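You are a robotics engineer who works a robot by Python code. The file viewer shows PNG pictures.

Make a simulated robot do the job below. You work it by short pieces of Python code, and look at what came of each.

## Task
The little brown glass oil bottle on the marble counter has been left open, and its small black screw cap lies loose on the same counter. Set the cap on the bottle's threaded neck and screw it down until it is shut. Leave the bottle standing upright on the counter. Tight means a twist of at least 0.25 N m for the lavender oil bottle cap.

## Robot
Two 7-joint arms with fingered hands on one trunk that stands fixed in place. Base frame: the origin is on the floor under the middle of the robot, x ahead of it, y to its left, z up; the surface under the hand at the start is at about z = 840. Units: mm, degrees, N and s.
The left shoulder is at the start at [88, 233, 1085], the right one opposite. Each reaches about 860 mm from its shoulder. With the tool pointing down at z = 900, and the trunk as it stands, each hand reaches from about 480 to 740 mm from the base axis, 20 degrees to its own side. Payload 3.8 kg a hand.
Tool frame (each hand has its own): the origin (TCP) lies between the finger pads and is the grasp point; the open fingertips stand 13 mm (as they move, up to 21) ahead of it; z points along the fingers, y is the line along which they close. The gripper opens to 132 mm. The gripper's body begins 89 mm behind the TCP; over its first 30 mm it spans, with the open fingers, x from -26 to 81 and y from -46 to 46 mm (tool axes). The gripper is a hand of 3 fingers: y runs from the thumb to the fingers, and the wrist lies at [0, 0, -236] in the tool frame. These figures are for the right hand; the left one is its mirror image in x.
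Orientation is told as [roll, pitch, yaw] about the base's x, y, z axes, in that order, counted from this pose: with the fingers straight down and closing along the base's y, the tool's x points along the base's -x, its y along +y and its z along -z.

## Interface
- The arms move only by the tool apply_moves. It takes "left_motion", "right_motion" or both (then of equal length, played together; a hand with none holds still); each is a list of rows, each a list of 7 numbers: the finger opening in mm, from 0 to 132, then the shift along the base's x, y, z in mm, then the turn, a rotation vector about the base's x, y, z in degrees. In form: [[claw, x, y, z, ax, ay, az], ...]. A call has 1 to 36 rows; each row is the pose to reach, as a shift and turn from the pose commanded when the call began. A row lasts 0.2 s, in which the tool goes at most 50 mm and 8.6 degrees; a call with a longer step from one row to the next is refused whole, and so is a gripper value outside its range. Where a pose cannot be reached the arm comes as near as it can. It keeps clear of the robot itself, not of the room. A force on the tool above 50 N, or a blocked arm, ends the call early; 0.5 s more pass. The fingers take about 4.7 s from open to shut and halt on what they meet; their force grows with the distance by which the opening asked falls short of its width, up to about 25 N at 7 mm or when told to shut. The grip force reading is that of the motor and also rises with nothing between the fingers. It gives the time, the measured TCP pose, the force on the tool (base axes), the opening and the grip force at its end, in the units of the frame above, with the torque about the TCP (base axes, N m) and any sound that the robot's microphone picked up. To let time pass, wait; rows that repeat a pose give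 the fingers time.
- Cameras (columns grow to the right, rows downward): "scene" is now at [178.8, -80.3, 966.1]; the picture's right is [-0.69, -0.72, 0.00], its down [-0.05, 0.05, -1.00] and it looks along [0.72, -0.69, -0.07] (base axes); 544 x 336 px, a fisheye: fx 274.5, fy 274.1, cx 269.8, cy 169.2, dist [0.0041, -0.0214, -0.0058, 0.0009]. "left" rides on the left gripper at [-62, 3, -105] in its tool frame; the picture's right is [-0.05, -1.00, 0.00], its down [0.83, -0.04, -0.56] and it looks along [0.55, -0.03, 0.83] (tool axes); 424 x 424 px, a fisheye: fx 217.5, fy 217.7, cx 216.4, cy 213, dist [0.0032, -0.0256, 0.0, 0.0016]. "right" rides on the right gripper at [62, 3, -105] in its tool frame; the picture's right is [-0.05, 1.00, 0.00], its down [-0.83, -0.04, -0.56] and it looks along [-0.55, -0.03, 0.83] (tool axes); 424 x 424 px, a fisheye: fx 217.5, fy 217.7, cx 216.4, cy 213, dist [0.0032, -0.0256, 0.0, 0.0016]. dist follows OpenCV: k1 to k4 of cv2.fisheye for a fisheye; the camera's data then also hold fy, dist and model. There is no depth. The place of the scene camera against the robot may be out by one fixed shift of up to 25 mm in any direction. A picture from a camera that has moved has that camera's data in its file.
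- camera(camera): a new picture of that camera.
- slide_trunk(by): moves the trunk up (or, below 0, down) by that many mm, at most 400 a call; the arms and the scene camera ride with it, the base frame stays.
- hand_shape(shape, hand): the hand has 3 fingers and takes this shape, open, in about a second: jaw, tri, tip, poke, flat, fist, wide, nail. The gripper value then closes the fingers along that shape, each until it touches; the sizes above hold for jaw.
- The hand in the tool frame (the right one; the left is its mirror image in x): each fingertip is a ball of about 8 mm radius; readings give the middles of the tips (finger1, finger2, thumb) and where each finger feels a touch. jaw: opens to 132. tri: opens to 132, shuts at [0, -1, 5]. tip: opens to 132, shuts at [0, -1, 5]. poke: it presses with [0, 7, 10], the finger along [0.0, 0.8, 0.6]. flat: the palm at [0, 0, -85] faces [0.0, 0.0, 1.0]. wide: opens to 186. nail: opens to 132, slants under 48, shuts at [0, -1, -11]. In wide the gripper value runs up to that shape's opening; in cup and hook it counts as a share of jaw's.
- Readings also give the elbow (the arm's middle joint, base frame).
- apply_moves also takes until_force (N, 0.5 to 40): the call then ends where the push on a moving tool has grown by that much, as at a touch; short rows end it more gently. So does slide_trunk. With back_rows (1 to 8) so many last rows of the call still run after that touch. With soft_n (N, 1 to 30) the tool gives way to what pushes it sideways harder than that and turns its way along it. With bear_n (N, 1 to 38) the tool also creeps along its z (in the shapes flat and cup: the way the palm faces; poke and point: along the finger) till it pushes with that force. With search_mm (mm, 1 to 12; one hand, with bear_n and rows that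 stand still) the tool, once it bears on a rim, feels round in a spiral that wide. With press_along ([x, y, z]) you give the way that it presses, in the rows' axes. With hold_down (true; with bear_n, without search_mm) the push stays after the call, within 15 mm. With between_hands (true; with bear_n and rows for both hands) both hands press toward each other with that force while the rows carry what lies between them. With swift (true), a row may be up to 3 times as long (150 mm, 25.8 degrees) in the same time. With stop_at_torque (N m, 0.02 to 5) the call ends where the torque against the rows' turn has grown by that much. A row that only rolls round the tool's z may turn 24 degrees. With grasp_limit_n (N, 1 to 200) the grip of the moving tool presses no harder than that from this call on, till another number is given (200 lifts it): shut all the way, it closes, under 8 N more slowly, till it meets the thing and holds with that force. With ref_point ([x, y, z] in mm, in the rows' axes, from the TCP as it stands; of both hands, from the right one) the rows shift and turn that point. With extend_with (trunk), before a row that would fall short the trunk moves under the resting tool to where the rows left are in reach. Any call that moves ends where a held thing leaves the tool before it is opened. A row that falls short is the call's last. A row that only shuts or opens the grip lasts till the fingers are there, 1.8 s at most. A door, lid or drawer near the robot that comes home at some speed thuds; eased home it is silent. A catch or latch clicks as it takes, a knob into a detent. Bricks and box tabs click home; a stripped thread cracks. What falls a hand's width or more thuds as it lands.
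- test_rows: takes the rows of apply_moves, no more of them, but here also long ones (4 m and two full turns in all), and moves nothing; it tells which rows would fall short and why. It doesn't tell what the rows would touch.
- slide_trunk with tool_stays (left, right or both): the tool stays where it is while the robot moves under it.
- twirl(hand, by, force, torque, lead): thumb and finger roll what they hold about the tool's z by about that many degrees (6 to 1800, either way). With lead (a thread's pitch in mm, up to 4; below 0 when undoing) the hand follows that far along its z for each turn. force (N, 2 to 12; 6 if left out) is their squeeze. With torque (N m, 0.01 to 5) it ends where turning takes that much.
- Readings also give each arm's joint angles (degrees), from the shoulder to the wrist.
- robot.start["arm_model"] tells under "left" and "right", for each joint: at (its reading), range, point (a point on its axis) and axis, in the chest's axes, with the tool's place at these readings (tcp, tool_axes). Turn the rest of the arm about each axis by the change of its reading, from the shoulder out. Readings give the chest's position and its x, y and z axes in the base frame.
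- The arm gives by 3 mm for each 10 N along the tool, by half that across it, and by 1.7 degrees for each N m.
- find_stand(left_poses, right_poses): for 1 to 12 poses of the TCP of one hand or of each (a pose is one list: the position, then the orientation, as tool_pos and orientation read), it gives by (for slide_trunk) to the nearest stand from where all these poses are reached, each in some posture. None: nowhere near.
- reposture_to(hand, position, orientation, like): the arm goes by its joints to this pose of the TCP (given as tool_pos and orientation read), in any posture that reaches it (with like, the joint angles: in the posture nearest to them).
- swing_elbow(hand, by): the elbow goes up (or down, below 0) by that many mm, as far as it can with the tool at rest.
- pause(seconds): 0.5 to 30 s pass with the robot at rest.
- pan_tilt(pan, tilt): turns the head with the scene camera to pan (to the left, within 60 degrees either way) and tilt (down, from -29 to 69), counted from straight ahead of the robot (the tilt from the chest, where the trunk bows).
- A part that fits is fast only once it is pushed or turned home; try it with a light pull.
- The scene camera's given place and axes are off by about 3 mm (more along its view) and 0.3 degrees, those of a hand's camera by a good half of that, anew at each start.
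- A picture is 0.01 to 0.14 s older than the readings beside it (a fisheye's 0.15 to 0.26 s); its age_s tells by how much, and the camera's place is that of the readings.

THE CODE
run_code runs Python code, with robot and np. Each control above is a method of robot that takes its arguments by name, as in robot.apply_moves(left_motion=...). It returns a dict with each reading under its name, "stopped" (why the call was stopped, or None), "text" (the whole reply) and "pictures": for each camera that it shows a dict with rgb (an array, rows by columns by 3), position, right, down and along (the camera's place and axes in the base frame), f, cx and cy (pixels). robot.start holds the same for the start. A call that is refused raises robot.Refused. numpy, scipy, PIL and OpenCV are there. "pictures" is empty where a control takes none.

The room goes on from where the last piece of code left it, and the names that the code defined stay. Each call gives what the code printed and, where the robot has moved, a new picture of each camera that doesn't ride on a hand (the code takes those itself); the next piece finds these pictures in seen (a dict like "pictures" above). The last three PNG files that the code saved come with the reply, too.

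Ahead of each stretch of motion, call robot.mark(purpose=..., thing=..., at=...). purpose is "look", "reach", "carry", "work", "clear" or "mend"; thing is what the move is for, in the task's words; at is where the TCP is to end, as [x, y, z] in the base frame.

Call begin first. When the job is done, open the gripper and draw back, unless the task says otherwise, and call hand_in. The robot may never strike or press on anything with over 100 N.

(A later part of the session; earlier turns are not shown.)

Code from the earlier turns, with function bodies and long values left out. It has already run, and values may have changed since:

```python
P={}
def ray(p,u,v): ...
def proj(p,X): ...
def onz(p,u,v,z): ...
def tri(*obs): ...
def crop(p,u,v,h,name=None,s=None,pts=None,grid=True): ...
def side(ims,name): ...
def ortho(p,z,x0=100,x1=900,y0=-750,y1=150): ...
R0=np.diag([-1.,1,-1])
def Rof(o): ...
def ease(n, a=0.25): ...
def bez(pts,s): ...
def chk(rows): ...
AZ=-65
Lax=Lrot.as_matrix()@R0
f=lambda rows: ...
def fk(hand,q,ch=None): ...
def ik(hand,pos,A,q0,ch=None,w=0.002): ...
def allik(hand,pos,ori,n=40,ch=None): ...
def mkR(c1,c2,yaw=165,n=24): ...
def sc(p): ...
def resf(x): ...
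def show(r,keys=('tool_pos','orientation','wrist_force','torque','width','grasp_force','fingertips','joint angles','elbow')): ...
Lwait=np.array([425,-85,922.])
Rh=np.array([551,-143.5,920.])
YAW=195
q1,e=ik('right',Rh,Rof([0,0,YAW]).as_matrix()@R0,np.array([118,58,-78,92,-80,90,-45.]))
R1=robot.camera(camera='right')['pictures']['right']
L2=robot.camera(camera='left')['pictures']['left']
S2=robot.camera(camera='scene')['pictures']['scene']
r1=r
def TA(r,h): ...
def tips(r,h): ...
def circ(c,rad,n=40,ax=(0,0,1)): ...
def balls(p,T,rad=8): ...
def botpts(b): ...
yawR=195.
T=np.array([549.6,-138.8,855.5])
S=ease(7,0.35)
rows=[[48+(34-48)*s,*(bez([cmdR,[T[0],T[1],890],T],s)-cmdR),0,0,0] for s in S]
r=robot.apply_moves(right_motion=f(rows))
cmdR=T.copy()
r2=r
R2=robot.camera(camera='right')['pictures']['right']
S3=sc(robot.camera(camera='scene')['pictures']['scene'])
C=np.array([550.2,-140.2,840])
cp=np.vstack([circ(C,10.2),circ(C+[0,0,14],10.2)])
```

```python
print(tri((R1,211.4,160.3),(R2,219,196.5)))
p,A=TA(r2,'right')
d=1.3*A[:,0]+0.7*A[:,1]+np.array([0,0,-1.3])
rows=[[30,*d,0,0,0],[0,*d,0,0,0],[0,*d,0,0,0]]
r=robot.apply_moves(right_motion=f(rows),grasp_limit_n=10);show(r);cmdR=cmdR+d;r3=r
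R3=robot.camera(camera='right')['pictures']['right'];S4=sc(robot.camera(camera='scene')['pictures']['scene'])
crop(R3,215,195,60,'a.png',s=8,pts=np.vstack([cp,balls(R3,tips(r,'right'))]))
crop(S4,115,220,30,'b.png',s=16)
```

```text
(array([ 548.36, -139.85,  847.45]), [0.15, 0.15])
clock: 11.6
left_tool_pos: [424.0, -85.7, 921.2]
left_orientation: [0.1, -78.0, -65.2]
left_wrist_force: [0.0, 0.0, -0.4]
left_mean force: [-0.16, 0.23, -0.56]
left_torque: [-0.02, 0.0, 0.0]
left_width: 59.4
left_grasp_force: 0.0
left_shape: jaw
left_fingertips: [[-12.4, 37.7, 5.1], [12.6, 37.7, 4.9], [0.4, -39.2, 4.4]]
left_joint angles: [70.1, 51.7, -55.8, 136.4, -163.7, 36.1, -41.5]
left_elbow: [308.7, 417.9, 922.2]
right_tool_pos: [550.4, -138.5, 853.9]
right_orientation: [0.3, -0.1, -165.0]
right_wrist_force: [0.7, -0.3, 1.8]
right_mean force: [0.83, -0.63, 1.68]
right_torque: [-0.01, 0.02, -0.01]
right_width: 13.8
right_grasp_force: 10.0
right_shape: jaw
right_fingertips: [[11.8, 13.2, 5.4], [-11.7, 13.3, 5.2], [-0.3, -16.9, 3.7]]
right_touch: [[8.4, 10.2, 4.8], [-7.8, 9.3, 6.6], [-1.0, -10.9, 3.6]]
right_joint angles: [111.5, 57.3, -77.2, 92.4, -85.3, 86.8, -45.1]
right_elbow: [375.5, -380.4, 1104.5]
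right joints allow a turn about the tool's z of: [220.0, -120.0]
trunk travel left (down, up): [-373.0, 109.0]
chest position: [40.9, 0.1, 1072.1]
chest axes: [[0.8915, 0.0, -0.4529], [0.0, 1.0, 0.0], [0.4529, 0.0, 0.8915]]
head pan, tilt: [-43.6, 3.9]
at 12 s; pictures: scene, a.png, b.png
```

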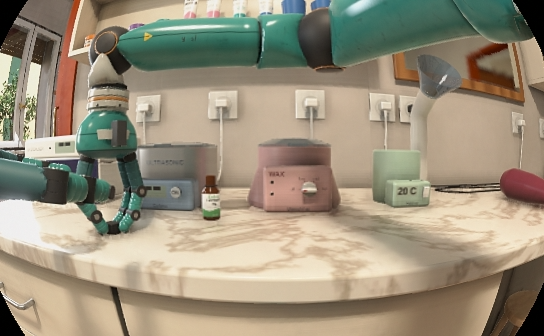

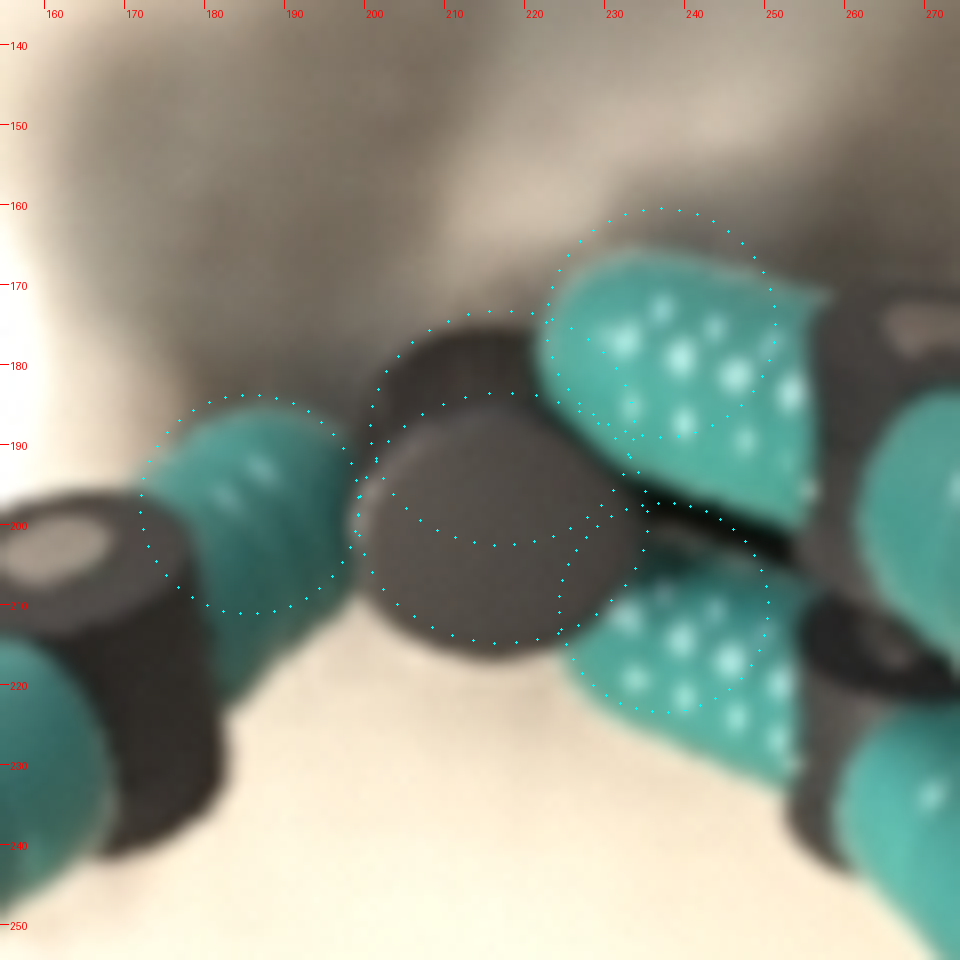

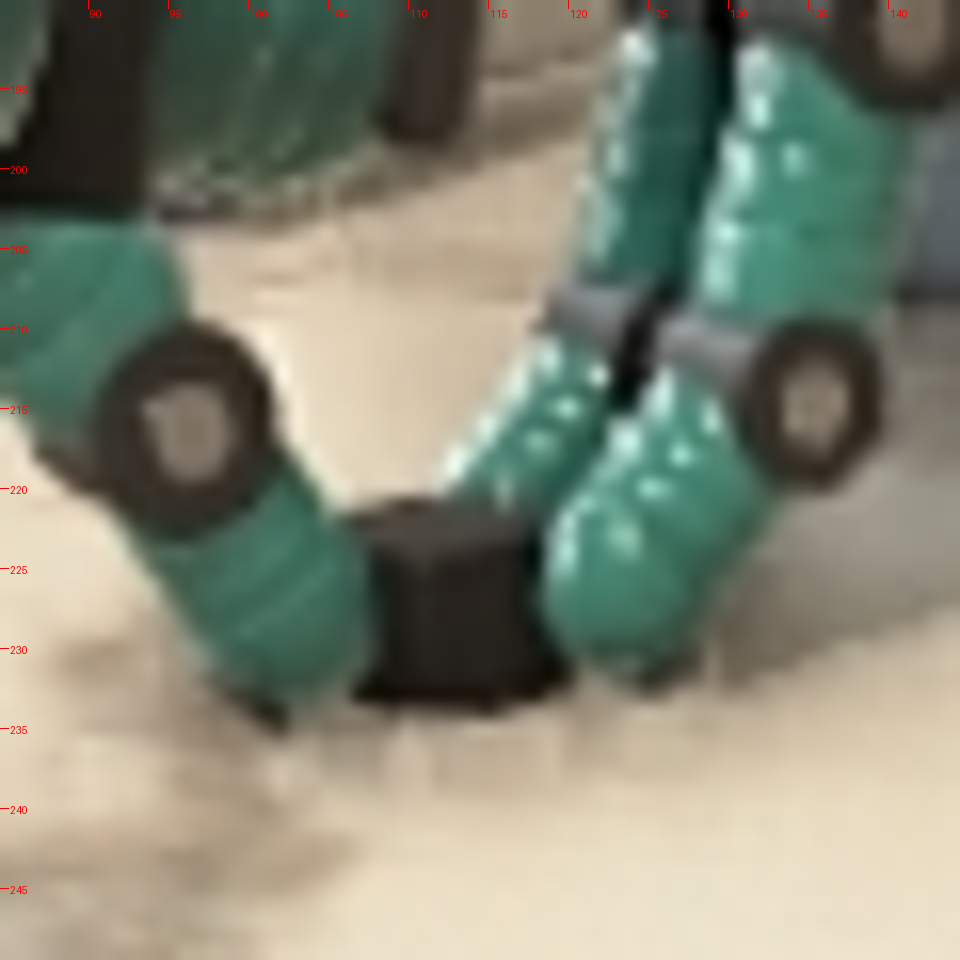

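```python
cmdL=Lwait.copy()
TL=np.array([539.8,-298.5,866.])
DY=90
yt=np.array([-np.sin(np.radians(yawR+DY)),np.cos(np.radians(yawR+DY)),0])
TR=np.array([540,-301,936.])-1.0*yt
n=19
SR=list(ease(15,0.2))+[1]*4
SLs=[0]*4+list(ease(15,0.3))
rowsR=[[0,*(bez([cmdR,cmdR+[0,0,110],TR+[0,40,25],TR],s)-cmdR),0,0,DY*s] for s in SR]
dirh=np.array([np.cos(np.radians(AZ)),np.sin(np.radians(AZ)),0])
rowsL=[[60+(52-60)*s,*(bez([cmdL,TL-70*dirh+[0,0,4],TL],s)-cmdL),0,0,0] for s in SLs]
print(chk(rowsR),chk(rowsL))
def skel(w,hand):
    pts=[]
    for x,sg in ((12,1),(-12,1),(0,-1)):
        ch=[(x,sg*(w/2+8),5),(x,sg*(w/2+19),-10),(x,sg*(w/2*.7+30),-35),(x,sg*28,-92)]
        for a,b in zip(ch[:-1],ch[1:]): pts+=list(np.linspace(a,b,6))
    s=1 if hand=='right' else -1
    pts+=[(s*70,0,-100),(s*45,0,-100)]
    return np.array(pts)
for a,b in zip(rowsL,rowsR):
    XL=skel(a[0],'left')@Lax.T+cmdL+a[1:4]
    XR=skel(14,'right')@(Rof([0,0,yawR+b[6]]).as_matrix()@R0).T+cmdR+b[1:4]
    print((cmdR+b[1:4]).round(),(cmdL+a[1:4]).round(),np.linalg.norm(XL[:,None]-XR[None],axis=2).min().round())
t=robot.test_rows(left_motion=f(rowsL),right_motion=f(rowsR));print(t['text'])
```

```text
(np.float64(20.666782452344826), np.float64(7.500000000000003)) (np.float64(29.56725061053487), np.float64(0.0))
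[ 551. -139.  859.] [425. -85. 922.] 87.0
[ 551. -140.  872.] [425. -85. 922.] 85.0
[ 551. -144.  890.] [425. -85. 922.] 82.0
[ 550. -153.  909.] [425. -85. 922.] 84.0
[ 549. -165.  924.] [427. -88. 921.] 90.0
[ 547. -180.  935.] [432. -97. 918.] 95.0
[ 546. -196.  943.] [ 441. -113.  913.] 96.0
[ 544. -214.  948.] [ 452. -133.  906.] 94.0
[ 543. -232.  950.] [ 466. -158.  898.] 90.0
[ 542. -250.  950.] [ 479. -181.  891.] 87.0
[ 540. -267.  948.] [ 491. -203.  885.] 83.0
[ 540. -283.  944.] [ 502. -223.  879.] 75.0
[ 539. -294.  940.] [ 511. -242.  875.] 67.0
[ 539. -300.  937.] [ 520. -259.  871.] 60.0
[ 539. -301.  936.] [ 528. -275.  869.] 56.0
[ 539. -301.  936.] [ 534. -286.  867.] 56.0
[ 539. -301.  936.] [ 537. -293.  866.] 58.0
[ 539. -301.  936.] [ 539. -297.  866.] 58.0
[ 539. -301.  936.] [ 540. -298.  866.] 59.0
every row is in reach
left fingertips at the last pose, as now bent (base frame): [[577.0, -290.0, 877.0], [575.0, -285.0, 854.0], [506.0, -319.0, 866.0]]
right fingertips at the last pose, as now bent (base frame): [[548.0, -286.0, 931.0], [556.0, -309.0, 931.0], [524.0, -305.0, 932.0]]
at 12 s; pictures: scene
```

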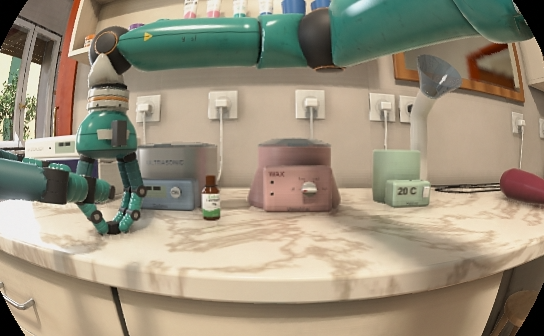

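```python
robot.mark(purpose='carry',thing='black screw cap',at=[539,-301,916])
r=robot.apply_moves(left_motion=f(rowsL),right_motion=f(rowsR));show(r);r4=r
cmdL=TL.copy();cmdR=TR.copy();yawR+=DY
def snap():
    return robot.camera(camera='left')['pictures']['left'],robot.camera(camera='right')['pictures']['right'],sc(robot.camera(camera='scene')['pictures']['scene'])
L4,R4,S5=snap()
bp=botpts([540,-301,840])
crop(L4,215,150,100,'a.png',s=5,pts=bp)
crop(R4,215,180,70,'b.png',s=7,pts=bp)
crop(S5,190,170,90,'c.png',s=5)
```

```text
clock: 15.7
left_tool_pos: [540.4, -297.1, 867.2]
left_orientation: [0.2, -78.0, -65.3]
left_wrist_force: [0.0, 1.0, 0.2]
left_torque: [-0.02, -0.02, -0.01]
left_width: 52.4
left_grasp_force: 0.1
left_shape: jaw
left_fingertips: [[-11.6, 34.8, 5.6], [12.1, 35.9, 4.5], [-0.3, -36.0, 4.4]]
left_joint angles: [80.7, 10.8, -55.0, 81.8, -154.6, 24.9, -66.4]
left_elbow: [344.0, 191.4, 878.9]
right_tool_pos: [538.3, -301.5, 936.4]
right_orientation: [-0.1, 0.0, -74.8]
right_wrist_force: [-0.8, 0.6, 0.6]
right_torque: [0.0, 0.0, -0.01]
right_width: 13.3
right_grasp_force: 10.3
right_shape: jaw
right_fingertips: [[11.8, 13.2, 5.4], [-12.6, 13.1, 5.0], [0.7, -15.2, 2.3]]
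right_touch: [[7.0, 10.5, 5.0], [-6.8, 10.1, 5.1], [0.2, -9.0, 3.9]]
right_joint angles: [110.4, 79.4, -69.3, 94.3, -79.5, 96.0, -153.7]
right_elbow: [298.1, -476.2, 1136.7]
left joints allow a turn about the tool's z of: [120.0, -120.0]
right joints allow a turn about the tool's z of: [330.0, -20.0]
trunk travel left (down, up): [-373.0, 109.0]
chest position: [42.0, 0.6, 1071.9]
chest axes: [[0.8908, 0.0, -0.4543], [0.0, 1.0, 0.0], [0.4543, 0.0, 0.8908]]
head pan, tilt: [-43.6, 3.9]
at 16 s; pictures: scene, a.png, b.png, c.png
```

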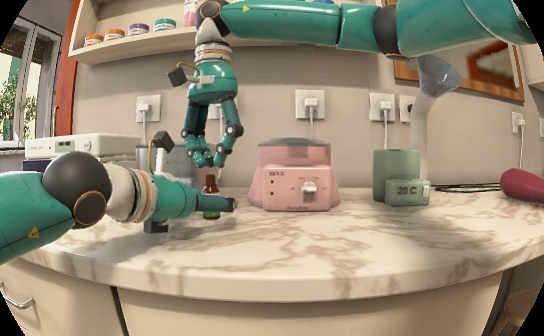

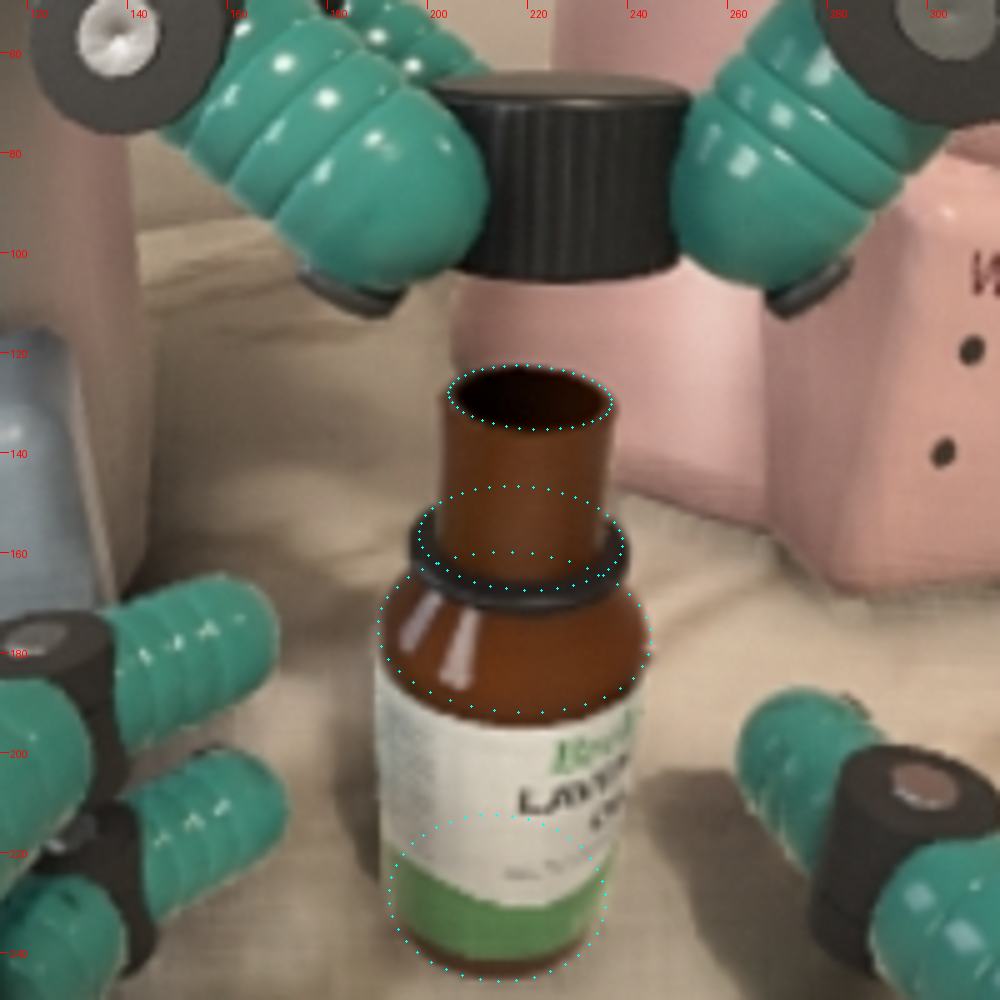

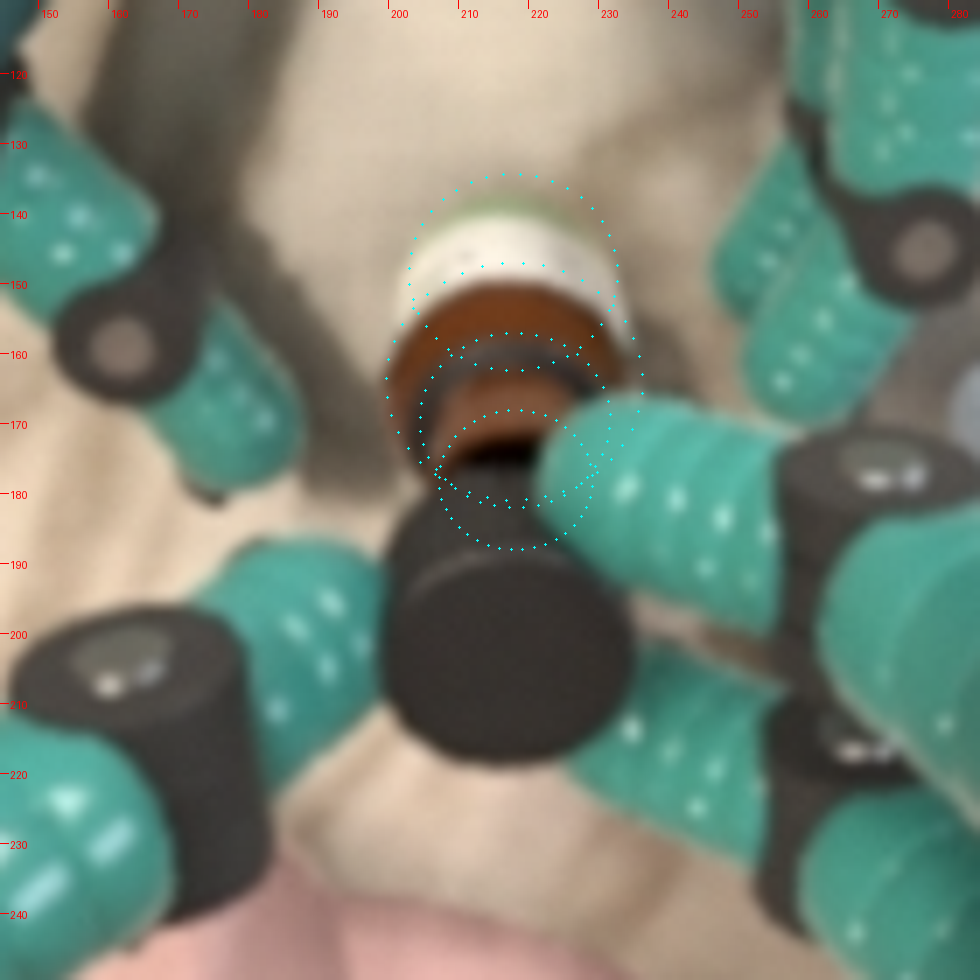

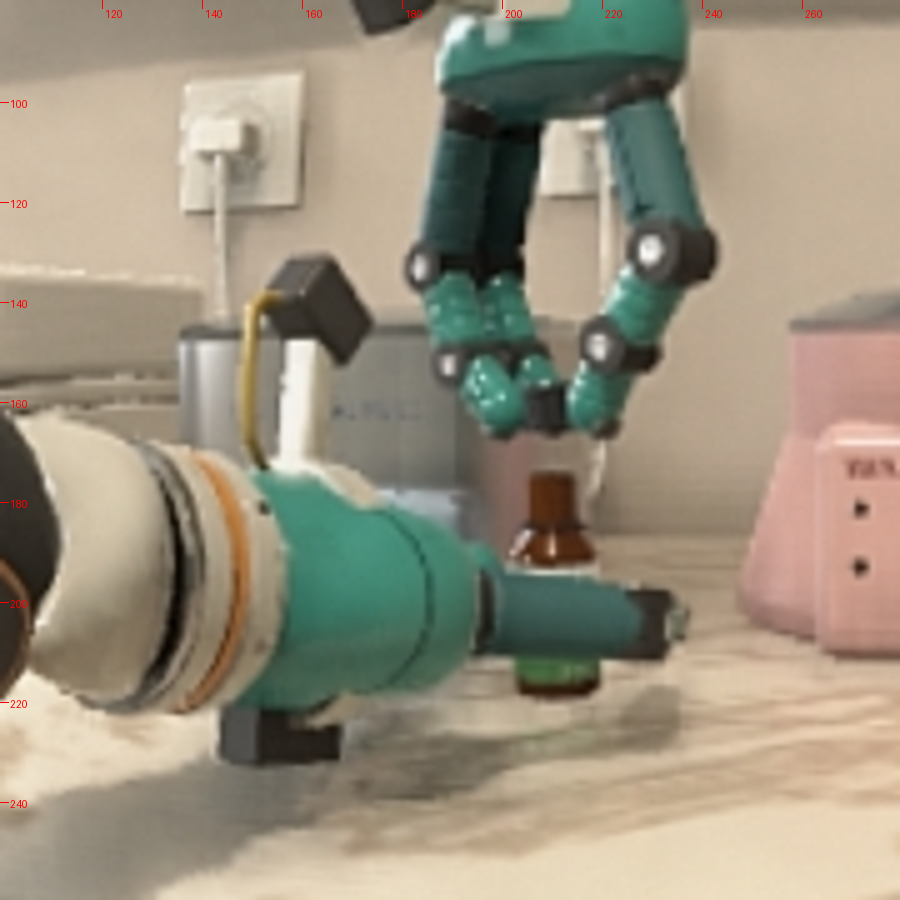

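```python
th=onz(R4,178.3,170,866);fu=onz(R4,260,160.5,878);fl=onz(R4,254.5,148,855);bo=onz(R4,217.5,166.5,882)
lat=np.array([-dirh[1],dirh[0],0])
for nme,x in (('thumb',th),('up',fu),('low',fl)): print(nme,x,((x-bo)@dirh).round(1),((x-bo)@lat).round(1))
print(bo);print(tips(r4,'left'))
for nme,x in zip(('up','low','thumb'),tips(r4,'left')): print(nme,((x-[540,-301,0])@dirh).round(1),((x-[540,-301,0])@lat).round(1))
print('L cam', onz(L4,220.4,129,909),onz(L4,275,200,866),onz(L4,157,177.5,878),onz(L4,160,211.5,855))
print('cap top', tri((L4,226.5,67.5),(R4,216.7,203.5)), 'scene',tri((L4,226,86),(S5,209,161)),'mouth',tri((L4,220.4,129),(S5,210,174.5)))
```

```text
thumb [ 508.2  -319.36  866.  ] 1.3 -35.7
up [ 572.71 -291.79  878.  ] 3.5 34.4
low [ 570.84 -288.47  855.  ] -0.3 34.1
[ 540.03 -303.12  882.  ]
[[ 575.28 -289.61  877.41]
 [ 573.77 -283.69  854.45]
 [ 509.58 -316.22  866.55]]
up 4.6 36.8
low -1.4 37.9
thumb 0.9 -34.0
L cam [ 539.89 -300.51  909.  ] [ 508.67 -317.14  866.  ] [ 571.16 -288.97  878.  ] [ 569.95 -285.37  855.  ]
cap top (array([ 539.95, -303.65,  937.34]), [0.39, 0.39]) scene (array([ 537.47, -297.72,  930.45]), [0.26, 0.26]) mouth (array([ 539.73, -300.44,  909.36]), [0.31, 0.31])
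at 16 s; pictures: none, as the robot has not moved
```

```python
robot.mark(purpose='reach',thing='oil bottle',at=list(map(float,cmdL)))
r=robot.apply_moves(left_motion=[[0,0,0,0,0,0,0],[0,0,0,0,0,0,0]],grasp_limit_n=200);show(r);r5=r
L5,R5,S6=snap()
crop(L5,215,150,100,'a.png',s=5,pts=bp)
crop(R5,215,180,70,'b.png',s=7)
crop(S6,210,185,40,'c.png',s=12)
```

```text
clock: 17.6
left_tool_pos: [540.2, -297.0, 867.4]
left_orientation: [0.1, -78.0, -65.2]
left_wrist_force: [-0.3, -0.2, 0.9]
left_mean force: [-0.15, -0.17, -0.06]
left_torque: [0.0, 0.01, 0.01]
left_width: 21.3
left_grasp_force: 25.3
left_shape: jaw
left_fingertips: [[-12.3, 19.1, 4.7], [11.7, 21.5, 5.3], [0.1, -16.4, 3.6]]
left_touch: [[-10.7, 14.5, 3.2], [11.5, 16.1, 3.4], [0.2, -10.5, 3.0]]
left_joint angles: [80.7, 10.8, -54.9, 81.9, -154.6, 24.9, -66.4]
left_elbow: [342.6, 192.3, 879.9]
right_tool_pos: [538.3, -301.4, 936.4]
right_orientation: [-0.1, 0.0, -74.8]
right_wrist_force: [-0.6, -0.5, -0.8]
right_mean force: [-0.05, 0.3, -0.12]
right_torque: [0.01, 0.0, 0.01]
right_width: 13.3
right_grasp_force: 10.0
right_shape: jaw
right_fingertips: [[11.8, 13.2, 5.4], [-12.6, 13.1, 5.0], [0.7, -15.2, 2.3]]
right_touch: [[7.1, 9.8, 5.6], [-7.6, 10.7, 5.5], [-0.7, -9.5, 4.4]]
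right_joint angles: [110.4, 79.4, -69.3, 94.3, -79.5, 96.0, -153.7]
right_elbow: [298.1, -476.2, 1136.7]
left joints allow a turn about the tool's z of: [120.0, -120.0]
trunk travel left (down, up): [-373.0, 109.0]
chest position: [42.0, 0.6, 1071.9]
chest axes: [[0.8908, 0.0, -0.4543], [0.0, 1.0, 0.0], [0.4543, 0.0, 0.8908]]
head pan, tilt: [-43.6, 3.9]
at 18 s; pictures: scene, a.png, b.png, c.png
```

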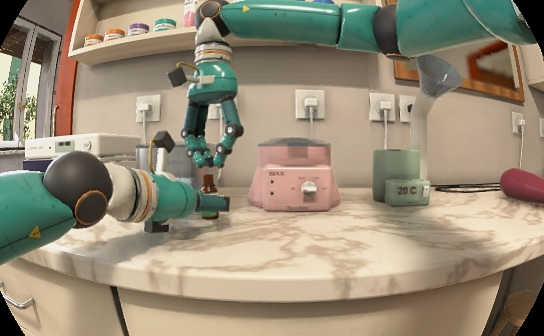

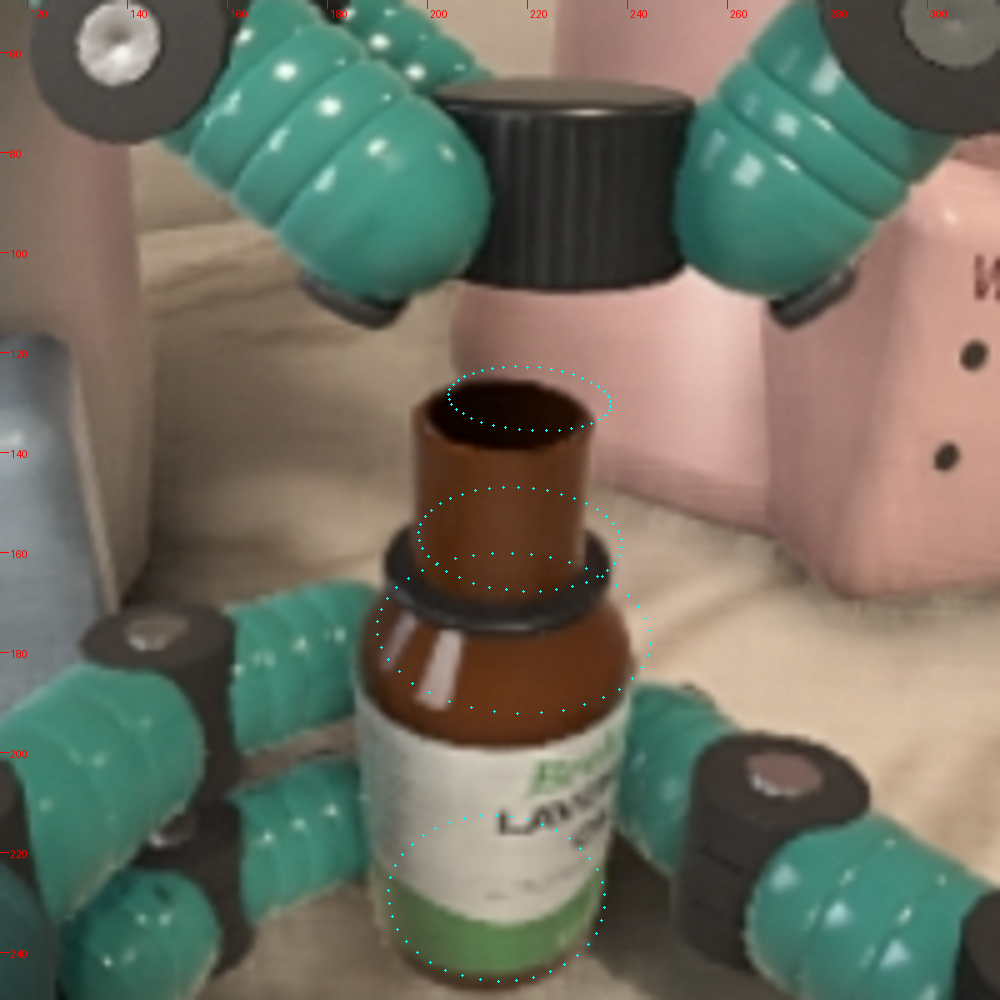

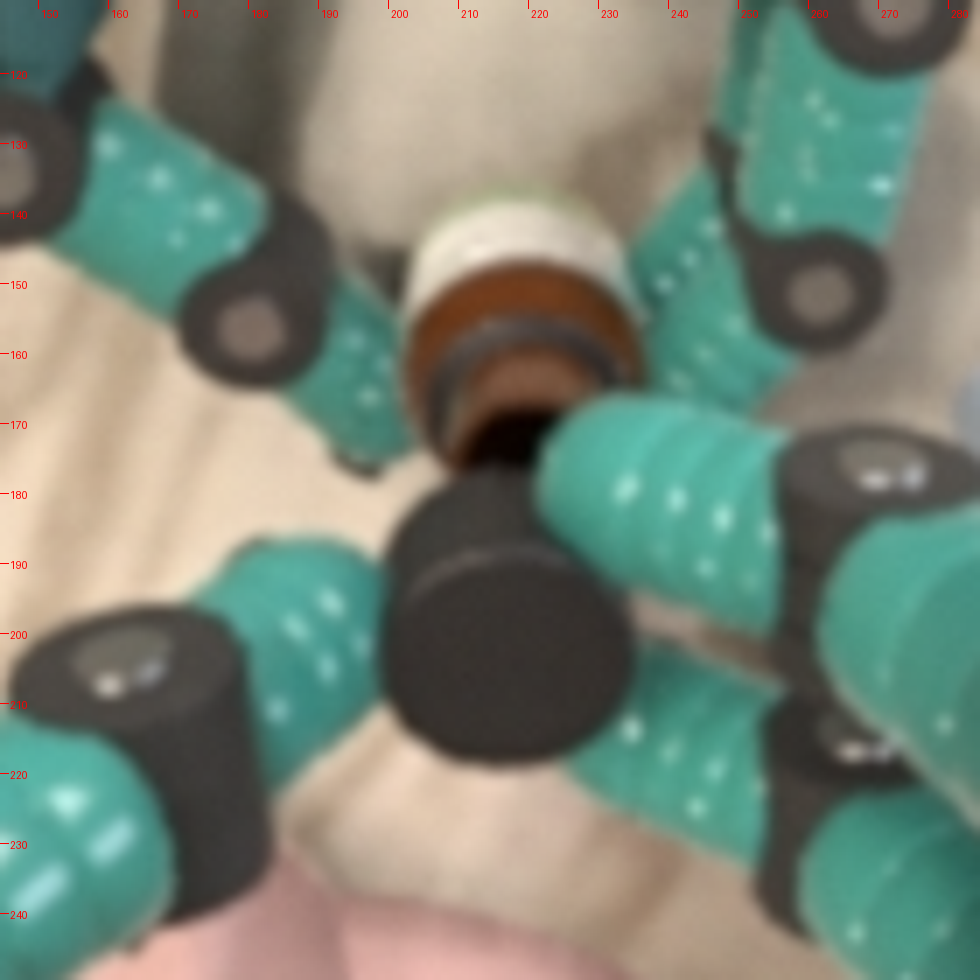

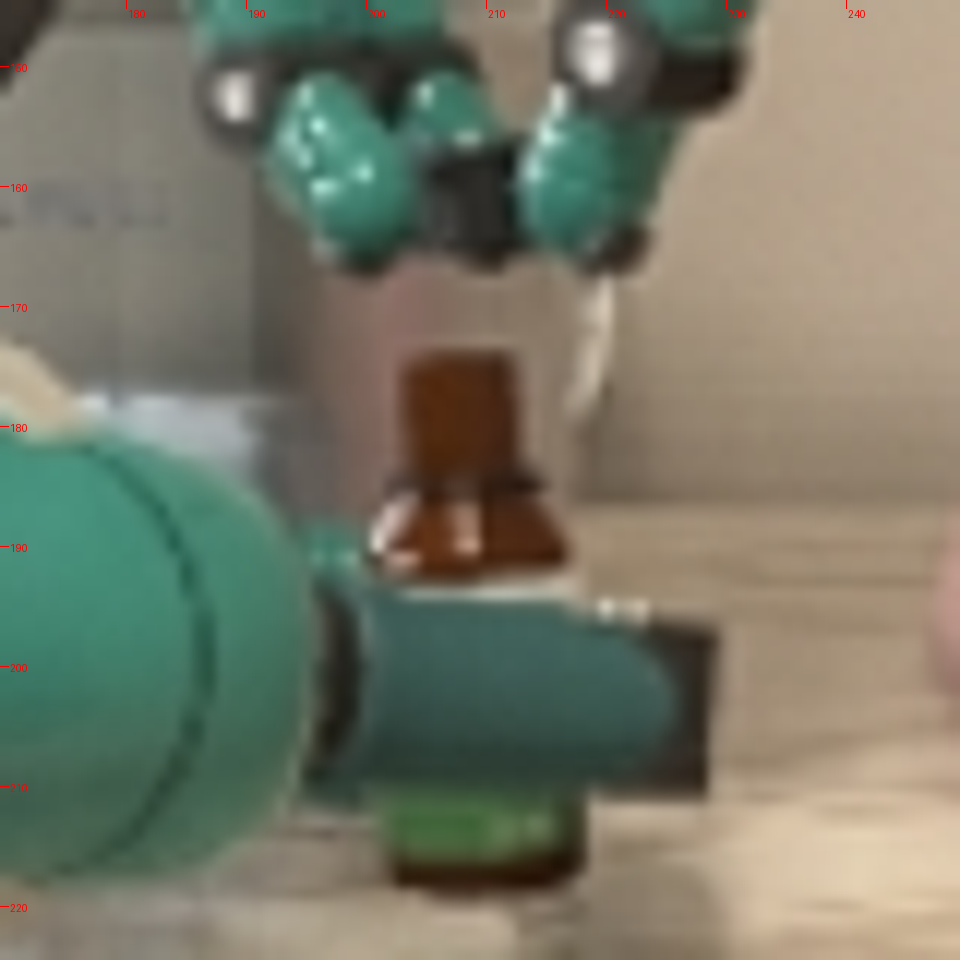

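```python
ct,e=tri((L5,227.2,69),(R5,216.7,203.5));print('captop',ct,e)
co,e=tri((L5,214,163),(R5,219.6,167.3));print('collar',co,e)
mo,e=tri((L5,215.2,132.3),(R5,219.5,176.5));print('mouth',mo,e)
print('scene',tri((L5,226.8,87),(S6,208.5,161)),tri((L5,215.2,132.3),(S6,207.9,174)))
pts=np.vstack([circ(ct,10.6),circ(ct-[0,0,14.5],10.6),circ(co,10.6),circ(mo,8.1),circ(mo,6.9)])
crop(L5,220,120,65,'a.png',s=8,pts=pts);crop(R5,218,185,42,'b.png',s=12,pts=pts);crop(S6,209,172,22,'c.png',s=20,pts=pts)
```

```text
captop [ 539.81 -303.99  936.82] [0.27, 0.27]
collar [ 541.3  -299.91  890.43] [0.48, 0.48]
mouth [ 541.24 -299.82  907.45] [0.7, 0.7]
scene (array([ 536.45, -296.23,  930.57]), [0.21, 0.21]) (array([ 540.06, -296.46,  909.86]), [0.89, 0.89])
at 18 s; pictures: a.png, b.png, c.png
```

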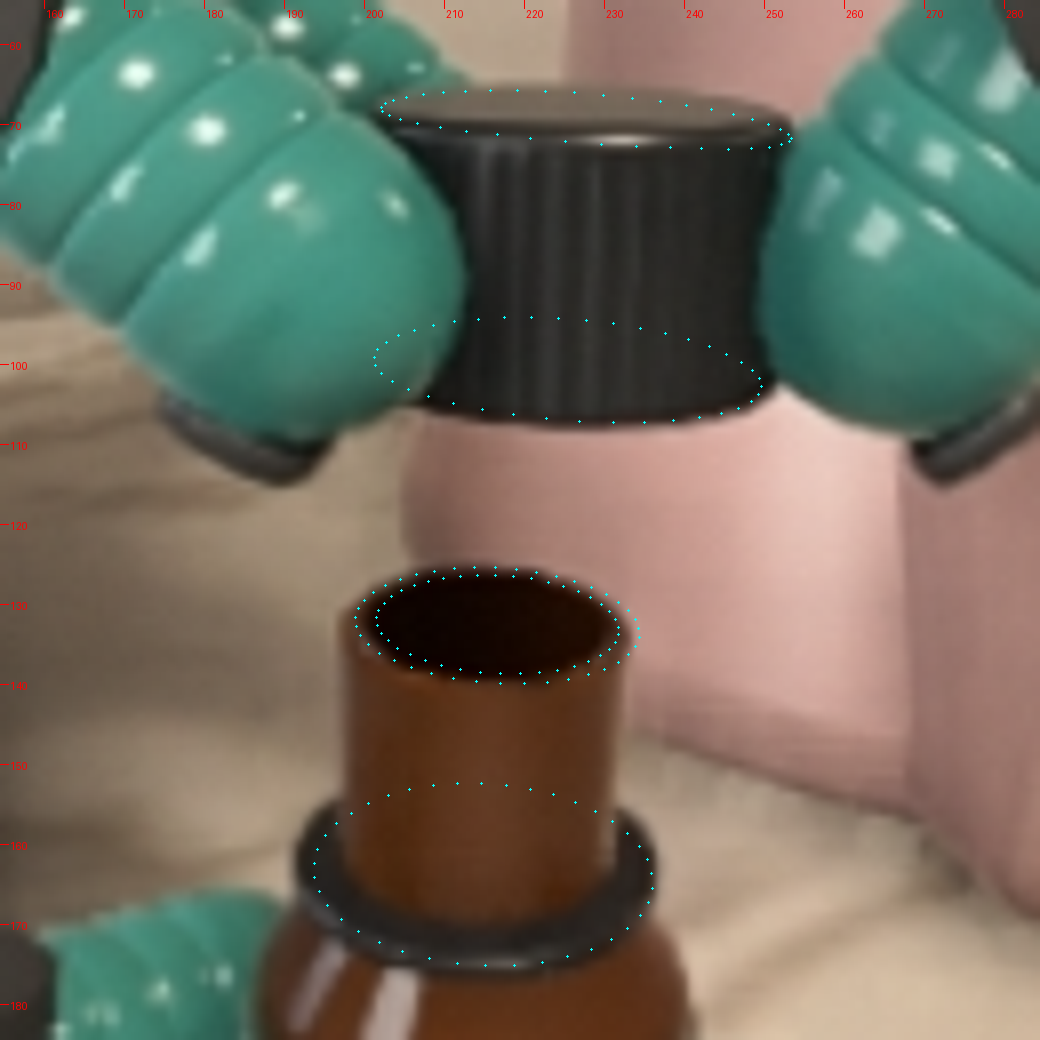

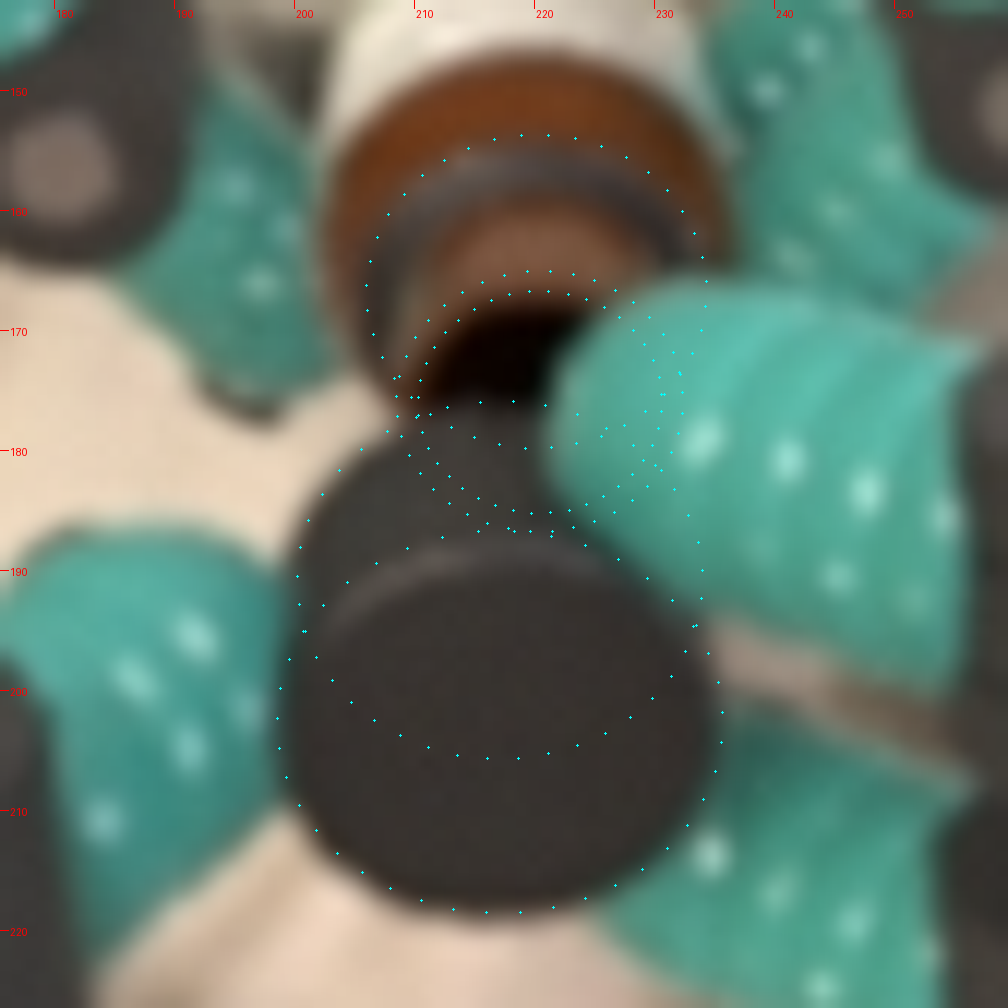

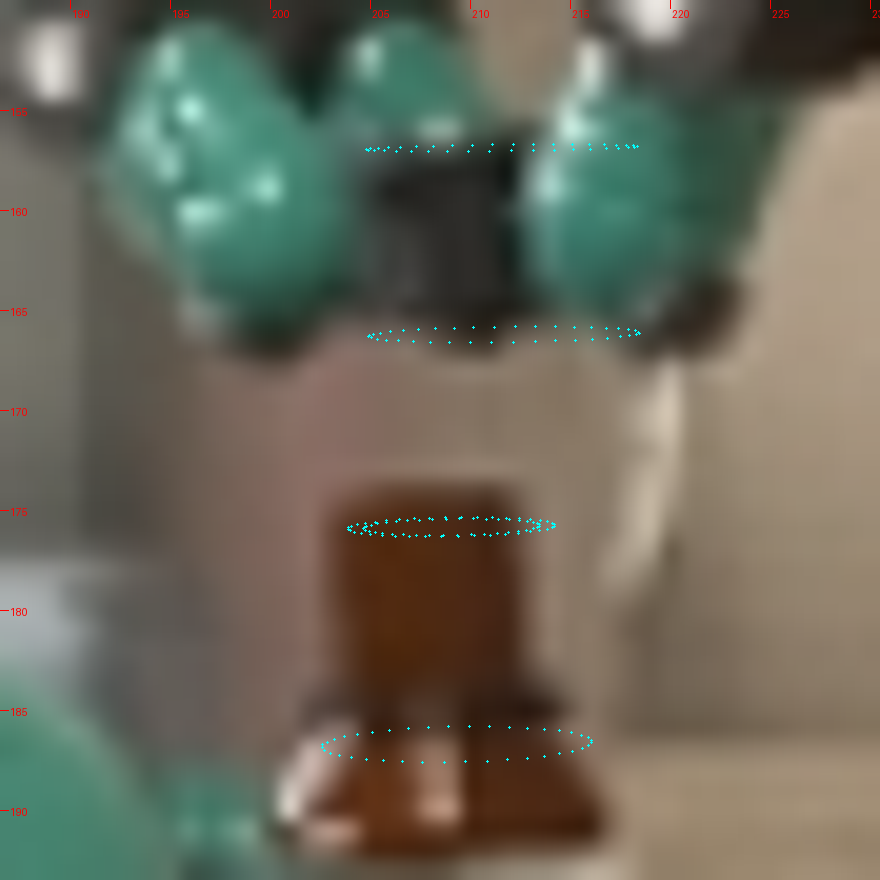

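```python
robot.mark(purpose='carry',thing='black screw cap',at=[541.5,-297.5,916])
d=3.9*lat-2.3*dirh+np.array([0,0,-11.])
rows=[[0,*(d*[a,a,b]),0,0,0] for a,b in ((.5,.3),(.9,.75),(1,1),(1,1))]
r=robot.apply_moves(right_motion=f(rows));show(r);cmdR=cmdR+d;r6=r
L6,R6,S7=snap()
ct2=ct+d
pts=np.vstack([circ(ct2,10.6),circ(ct2-[0,0,14.5],10.6),circ(co,10.6),circ(mo,8.1)])
crop(L6,215,135,55,'a.png',s=10,pts=pts);crop(R6,218,185,42,'b.png',s=12,pts=pts);crop(S7,209,175,22,'c.png',s=20,pts=pts)
```

```text
clock: 18.6
left_tool_pos: [540.2, -297.0, 867.4]
left_orientation: [0.1, -78.0, -65.2]
left_wrist_force: [-0.5, -0.8, 0.3]
left_torque: [0.0, 0.01, 0.01]
left_width: 21.3
left_grasp_force: 25.1
left_shape: jaw
left_fingertips: [[-12.3, 19.1, 4.7], [11.7, 21.5, 5.3], [0.1, -16.4, 3.6]]
left_touch: [[-11.2, 15.3, 1.9], [11.9, 15.2, 4.0], [0.5, -11.1, 3.1]]
left_joint angles: [80.7, 10.8, -54.9, 81.9, -154.6, 24.9, -66.4]
left_elbow: [342.6, 192.3, 879.9]
right_tool_pos: [542.9, -297.2, 925.4]
right_orientation: [-0.2, 0.0, -74.8]
right_wrist_force: [-0.5, -1.1, -0.1]
right_torque: [-0.01, -0.04, 0.01]
right_width: 13.3
right_grasp_force: 10.5
right_shape: jaw
right_fingertips: [[11.8, 13.2, 5.4], [-12.6, 13.1, 5.0], [0.7, -15.2, 2.3]]
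right_touch: [[7.2, 9.8, 5.4], [-7.3, 10.1, 4.4], [-0.2, -8.7, 4.0]]
right_joint angles: [109.5, 78.6, -69.6, 94.2, -80.2, 94.9, -153.4]
right_elbow: [303.8, -471.7, 1132.3]
right joints allow a turn about the tool's z of: [320.0, -20.0]
trunk travel left (down, up): [-373.0, 109.0]
chest position: [42.0, 0.6, 1071.9]
chest axes: [[0.8908, 0.0, -0.4543], [0.0, 1.0, 0.0], [0.4543, 0.0, 0.8908]]
head pan, tilt: [-43.6, 3.9]
at 19 s; pictures: scene, a.png, b.png, c.png
```

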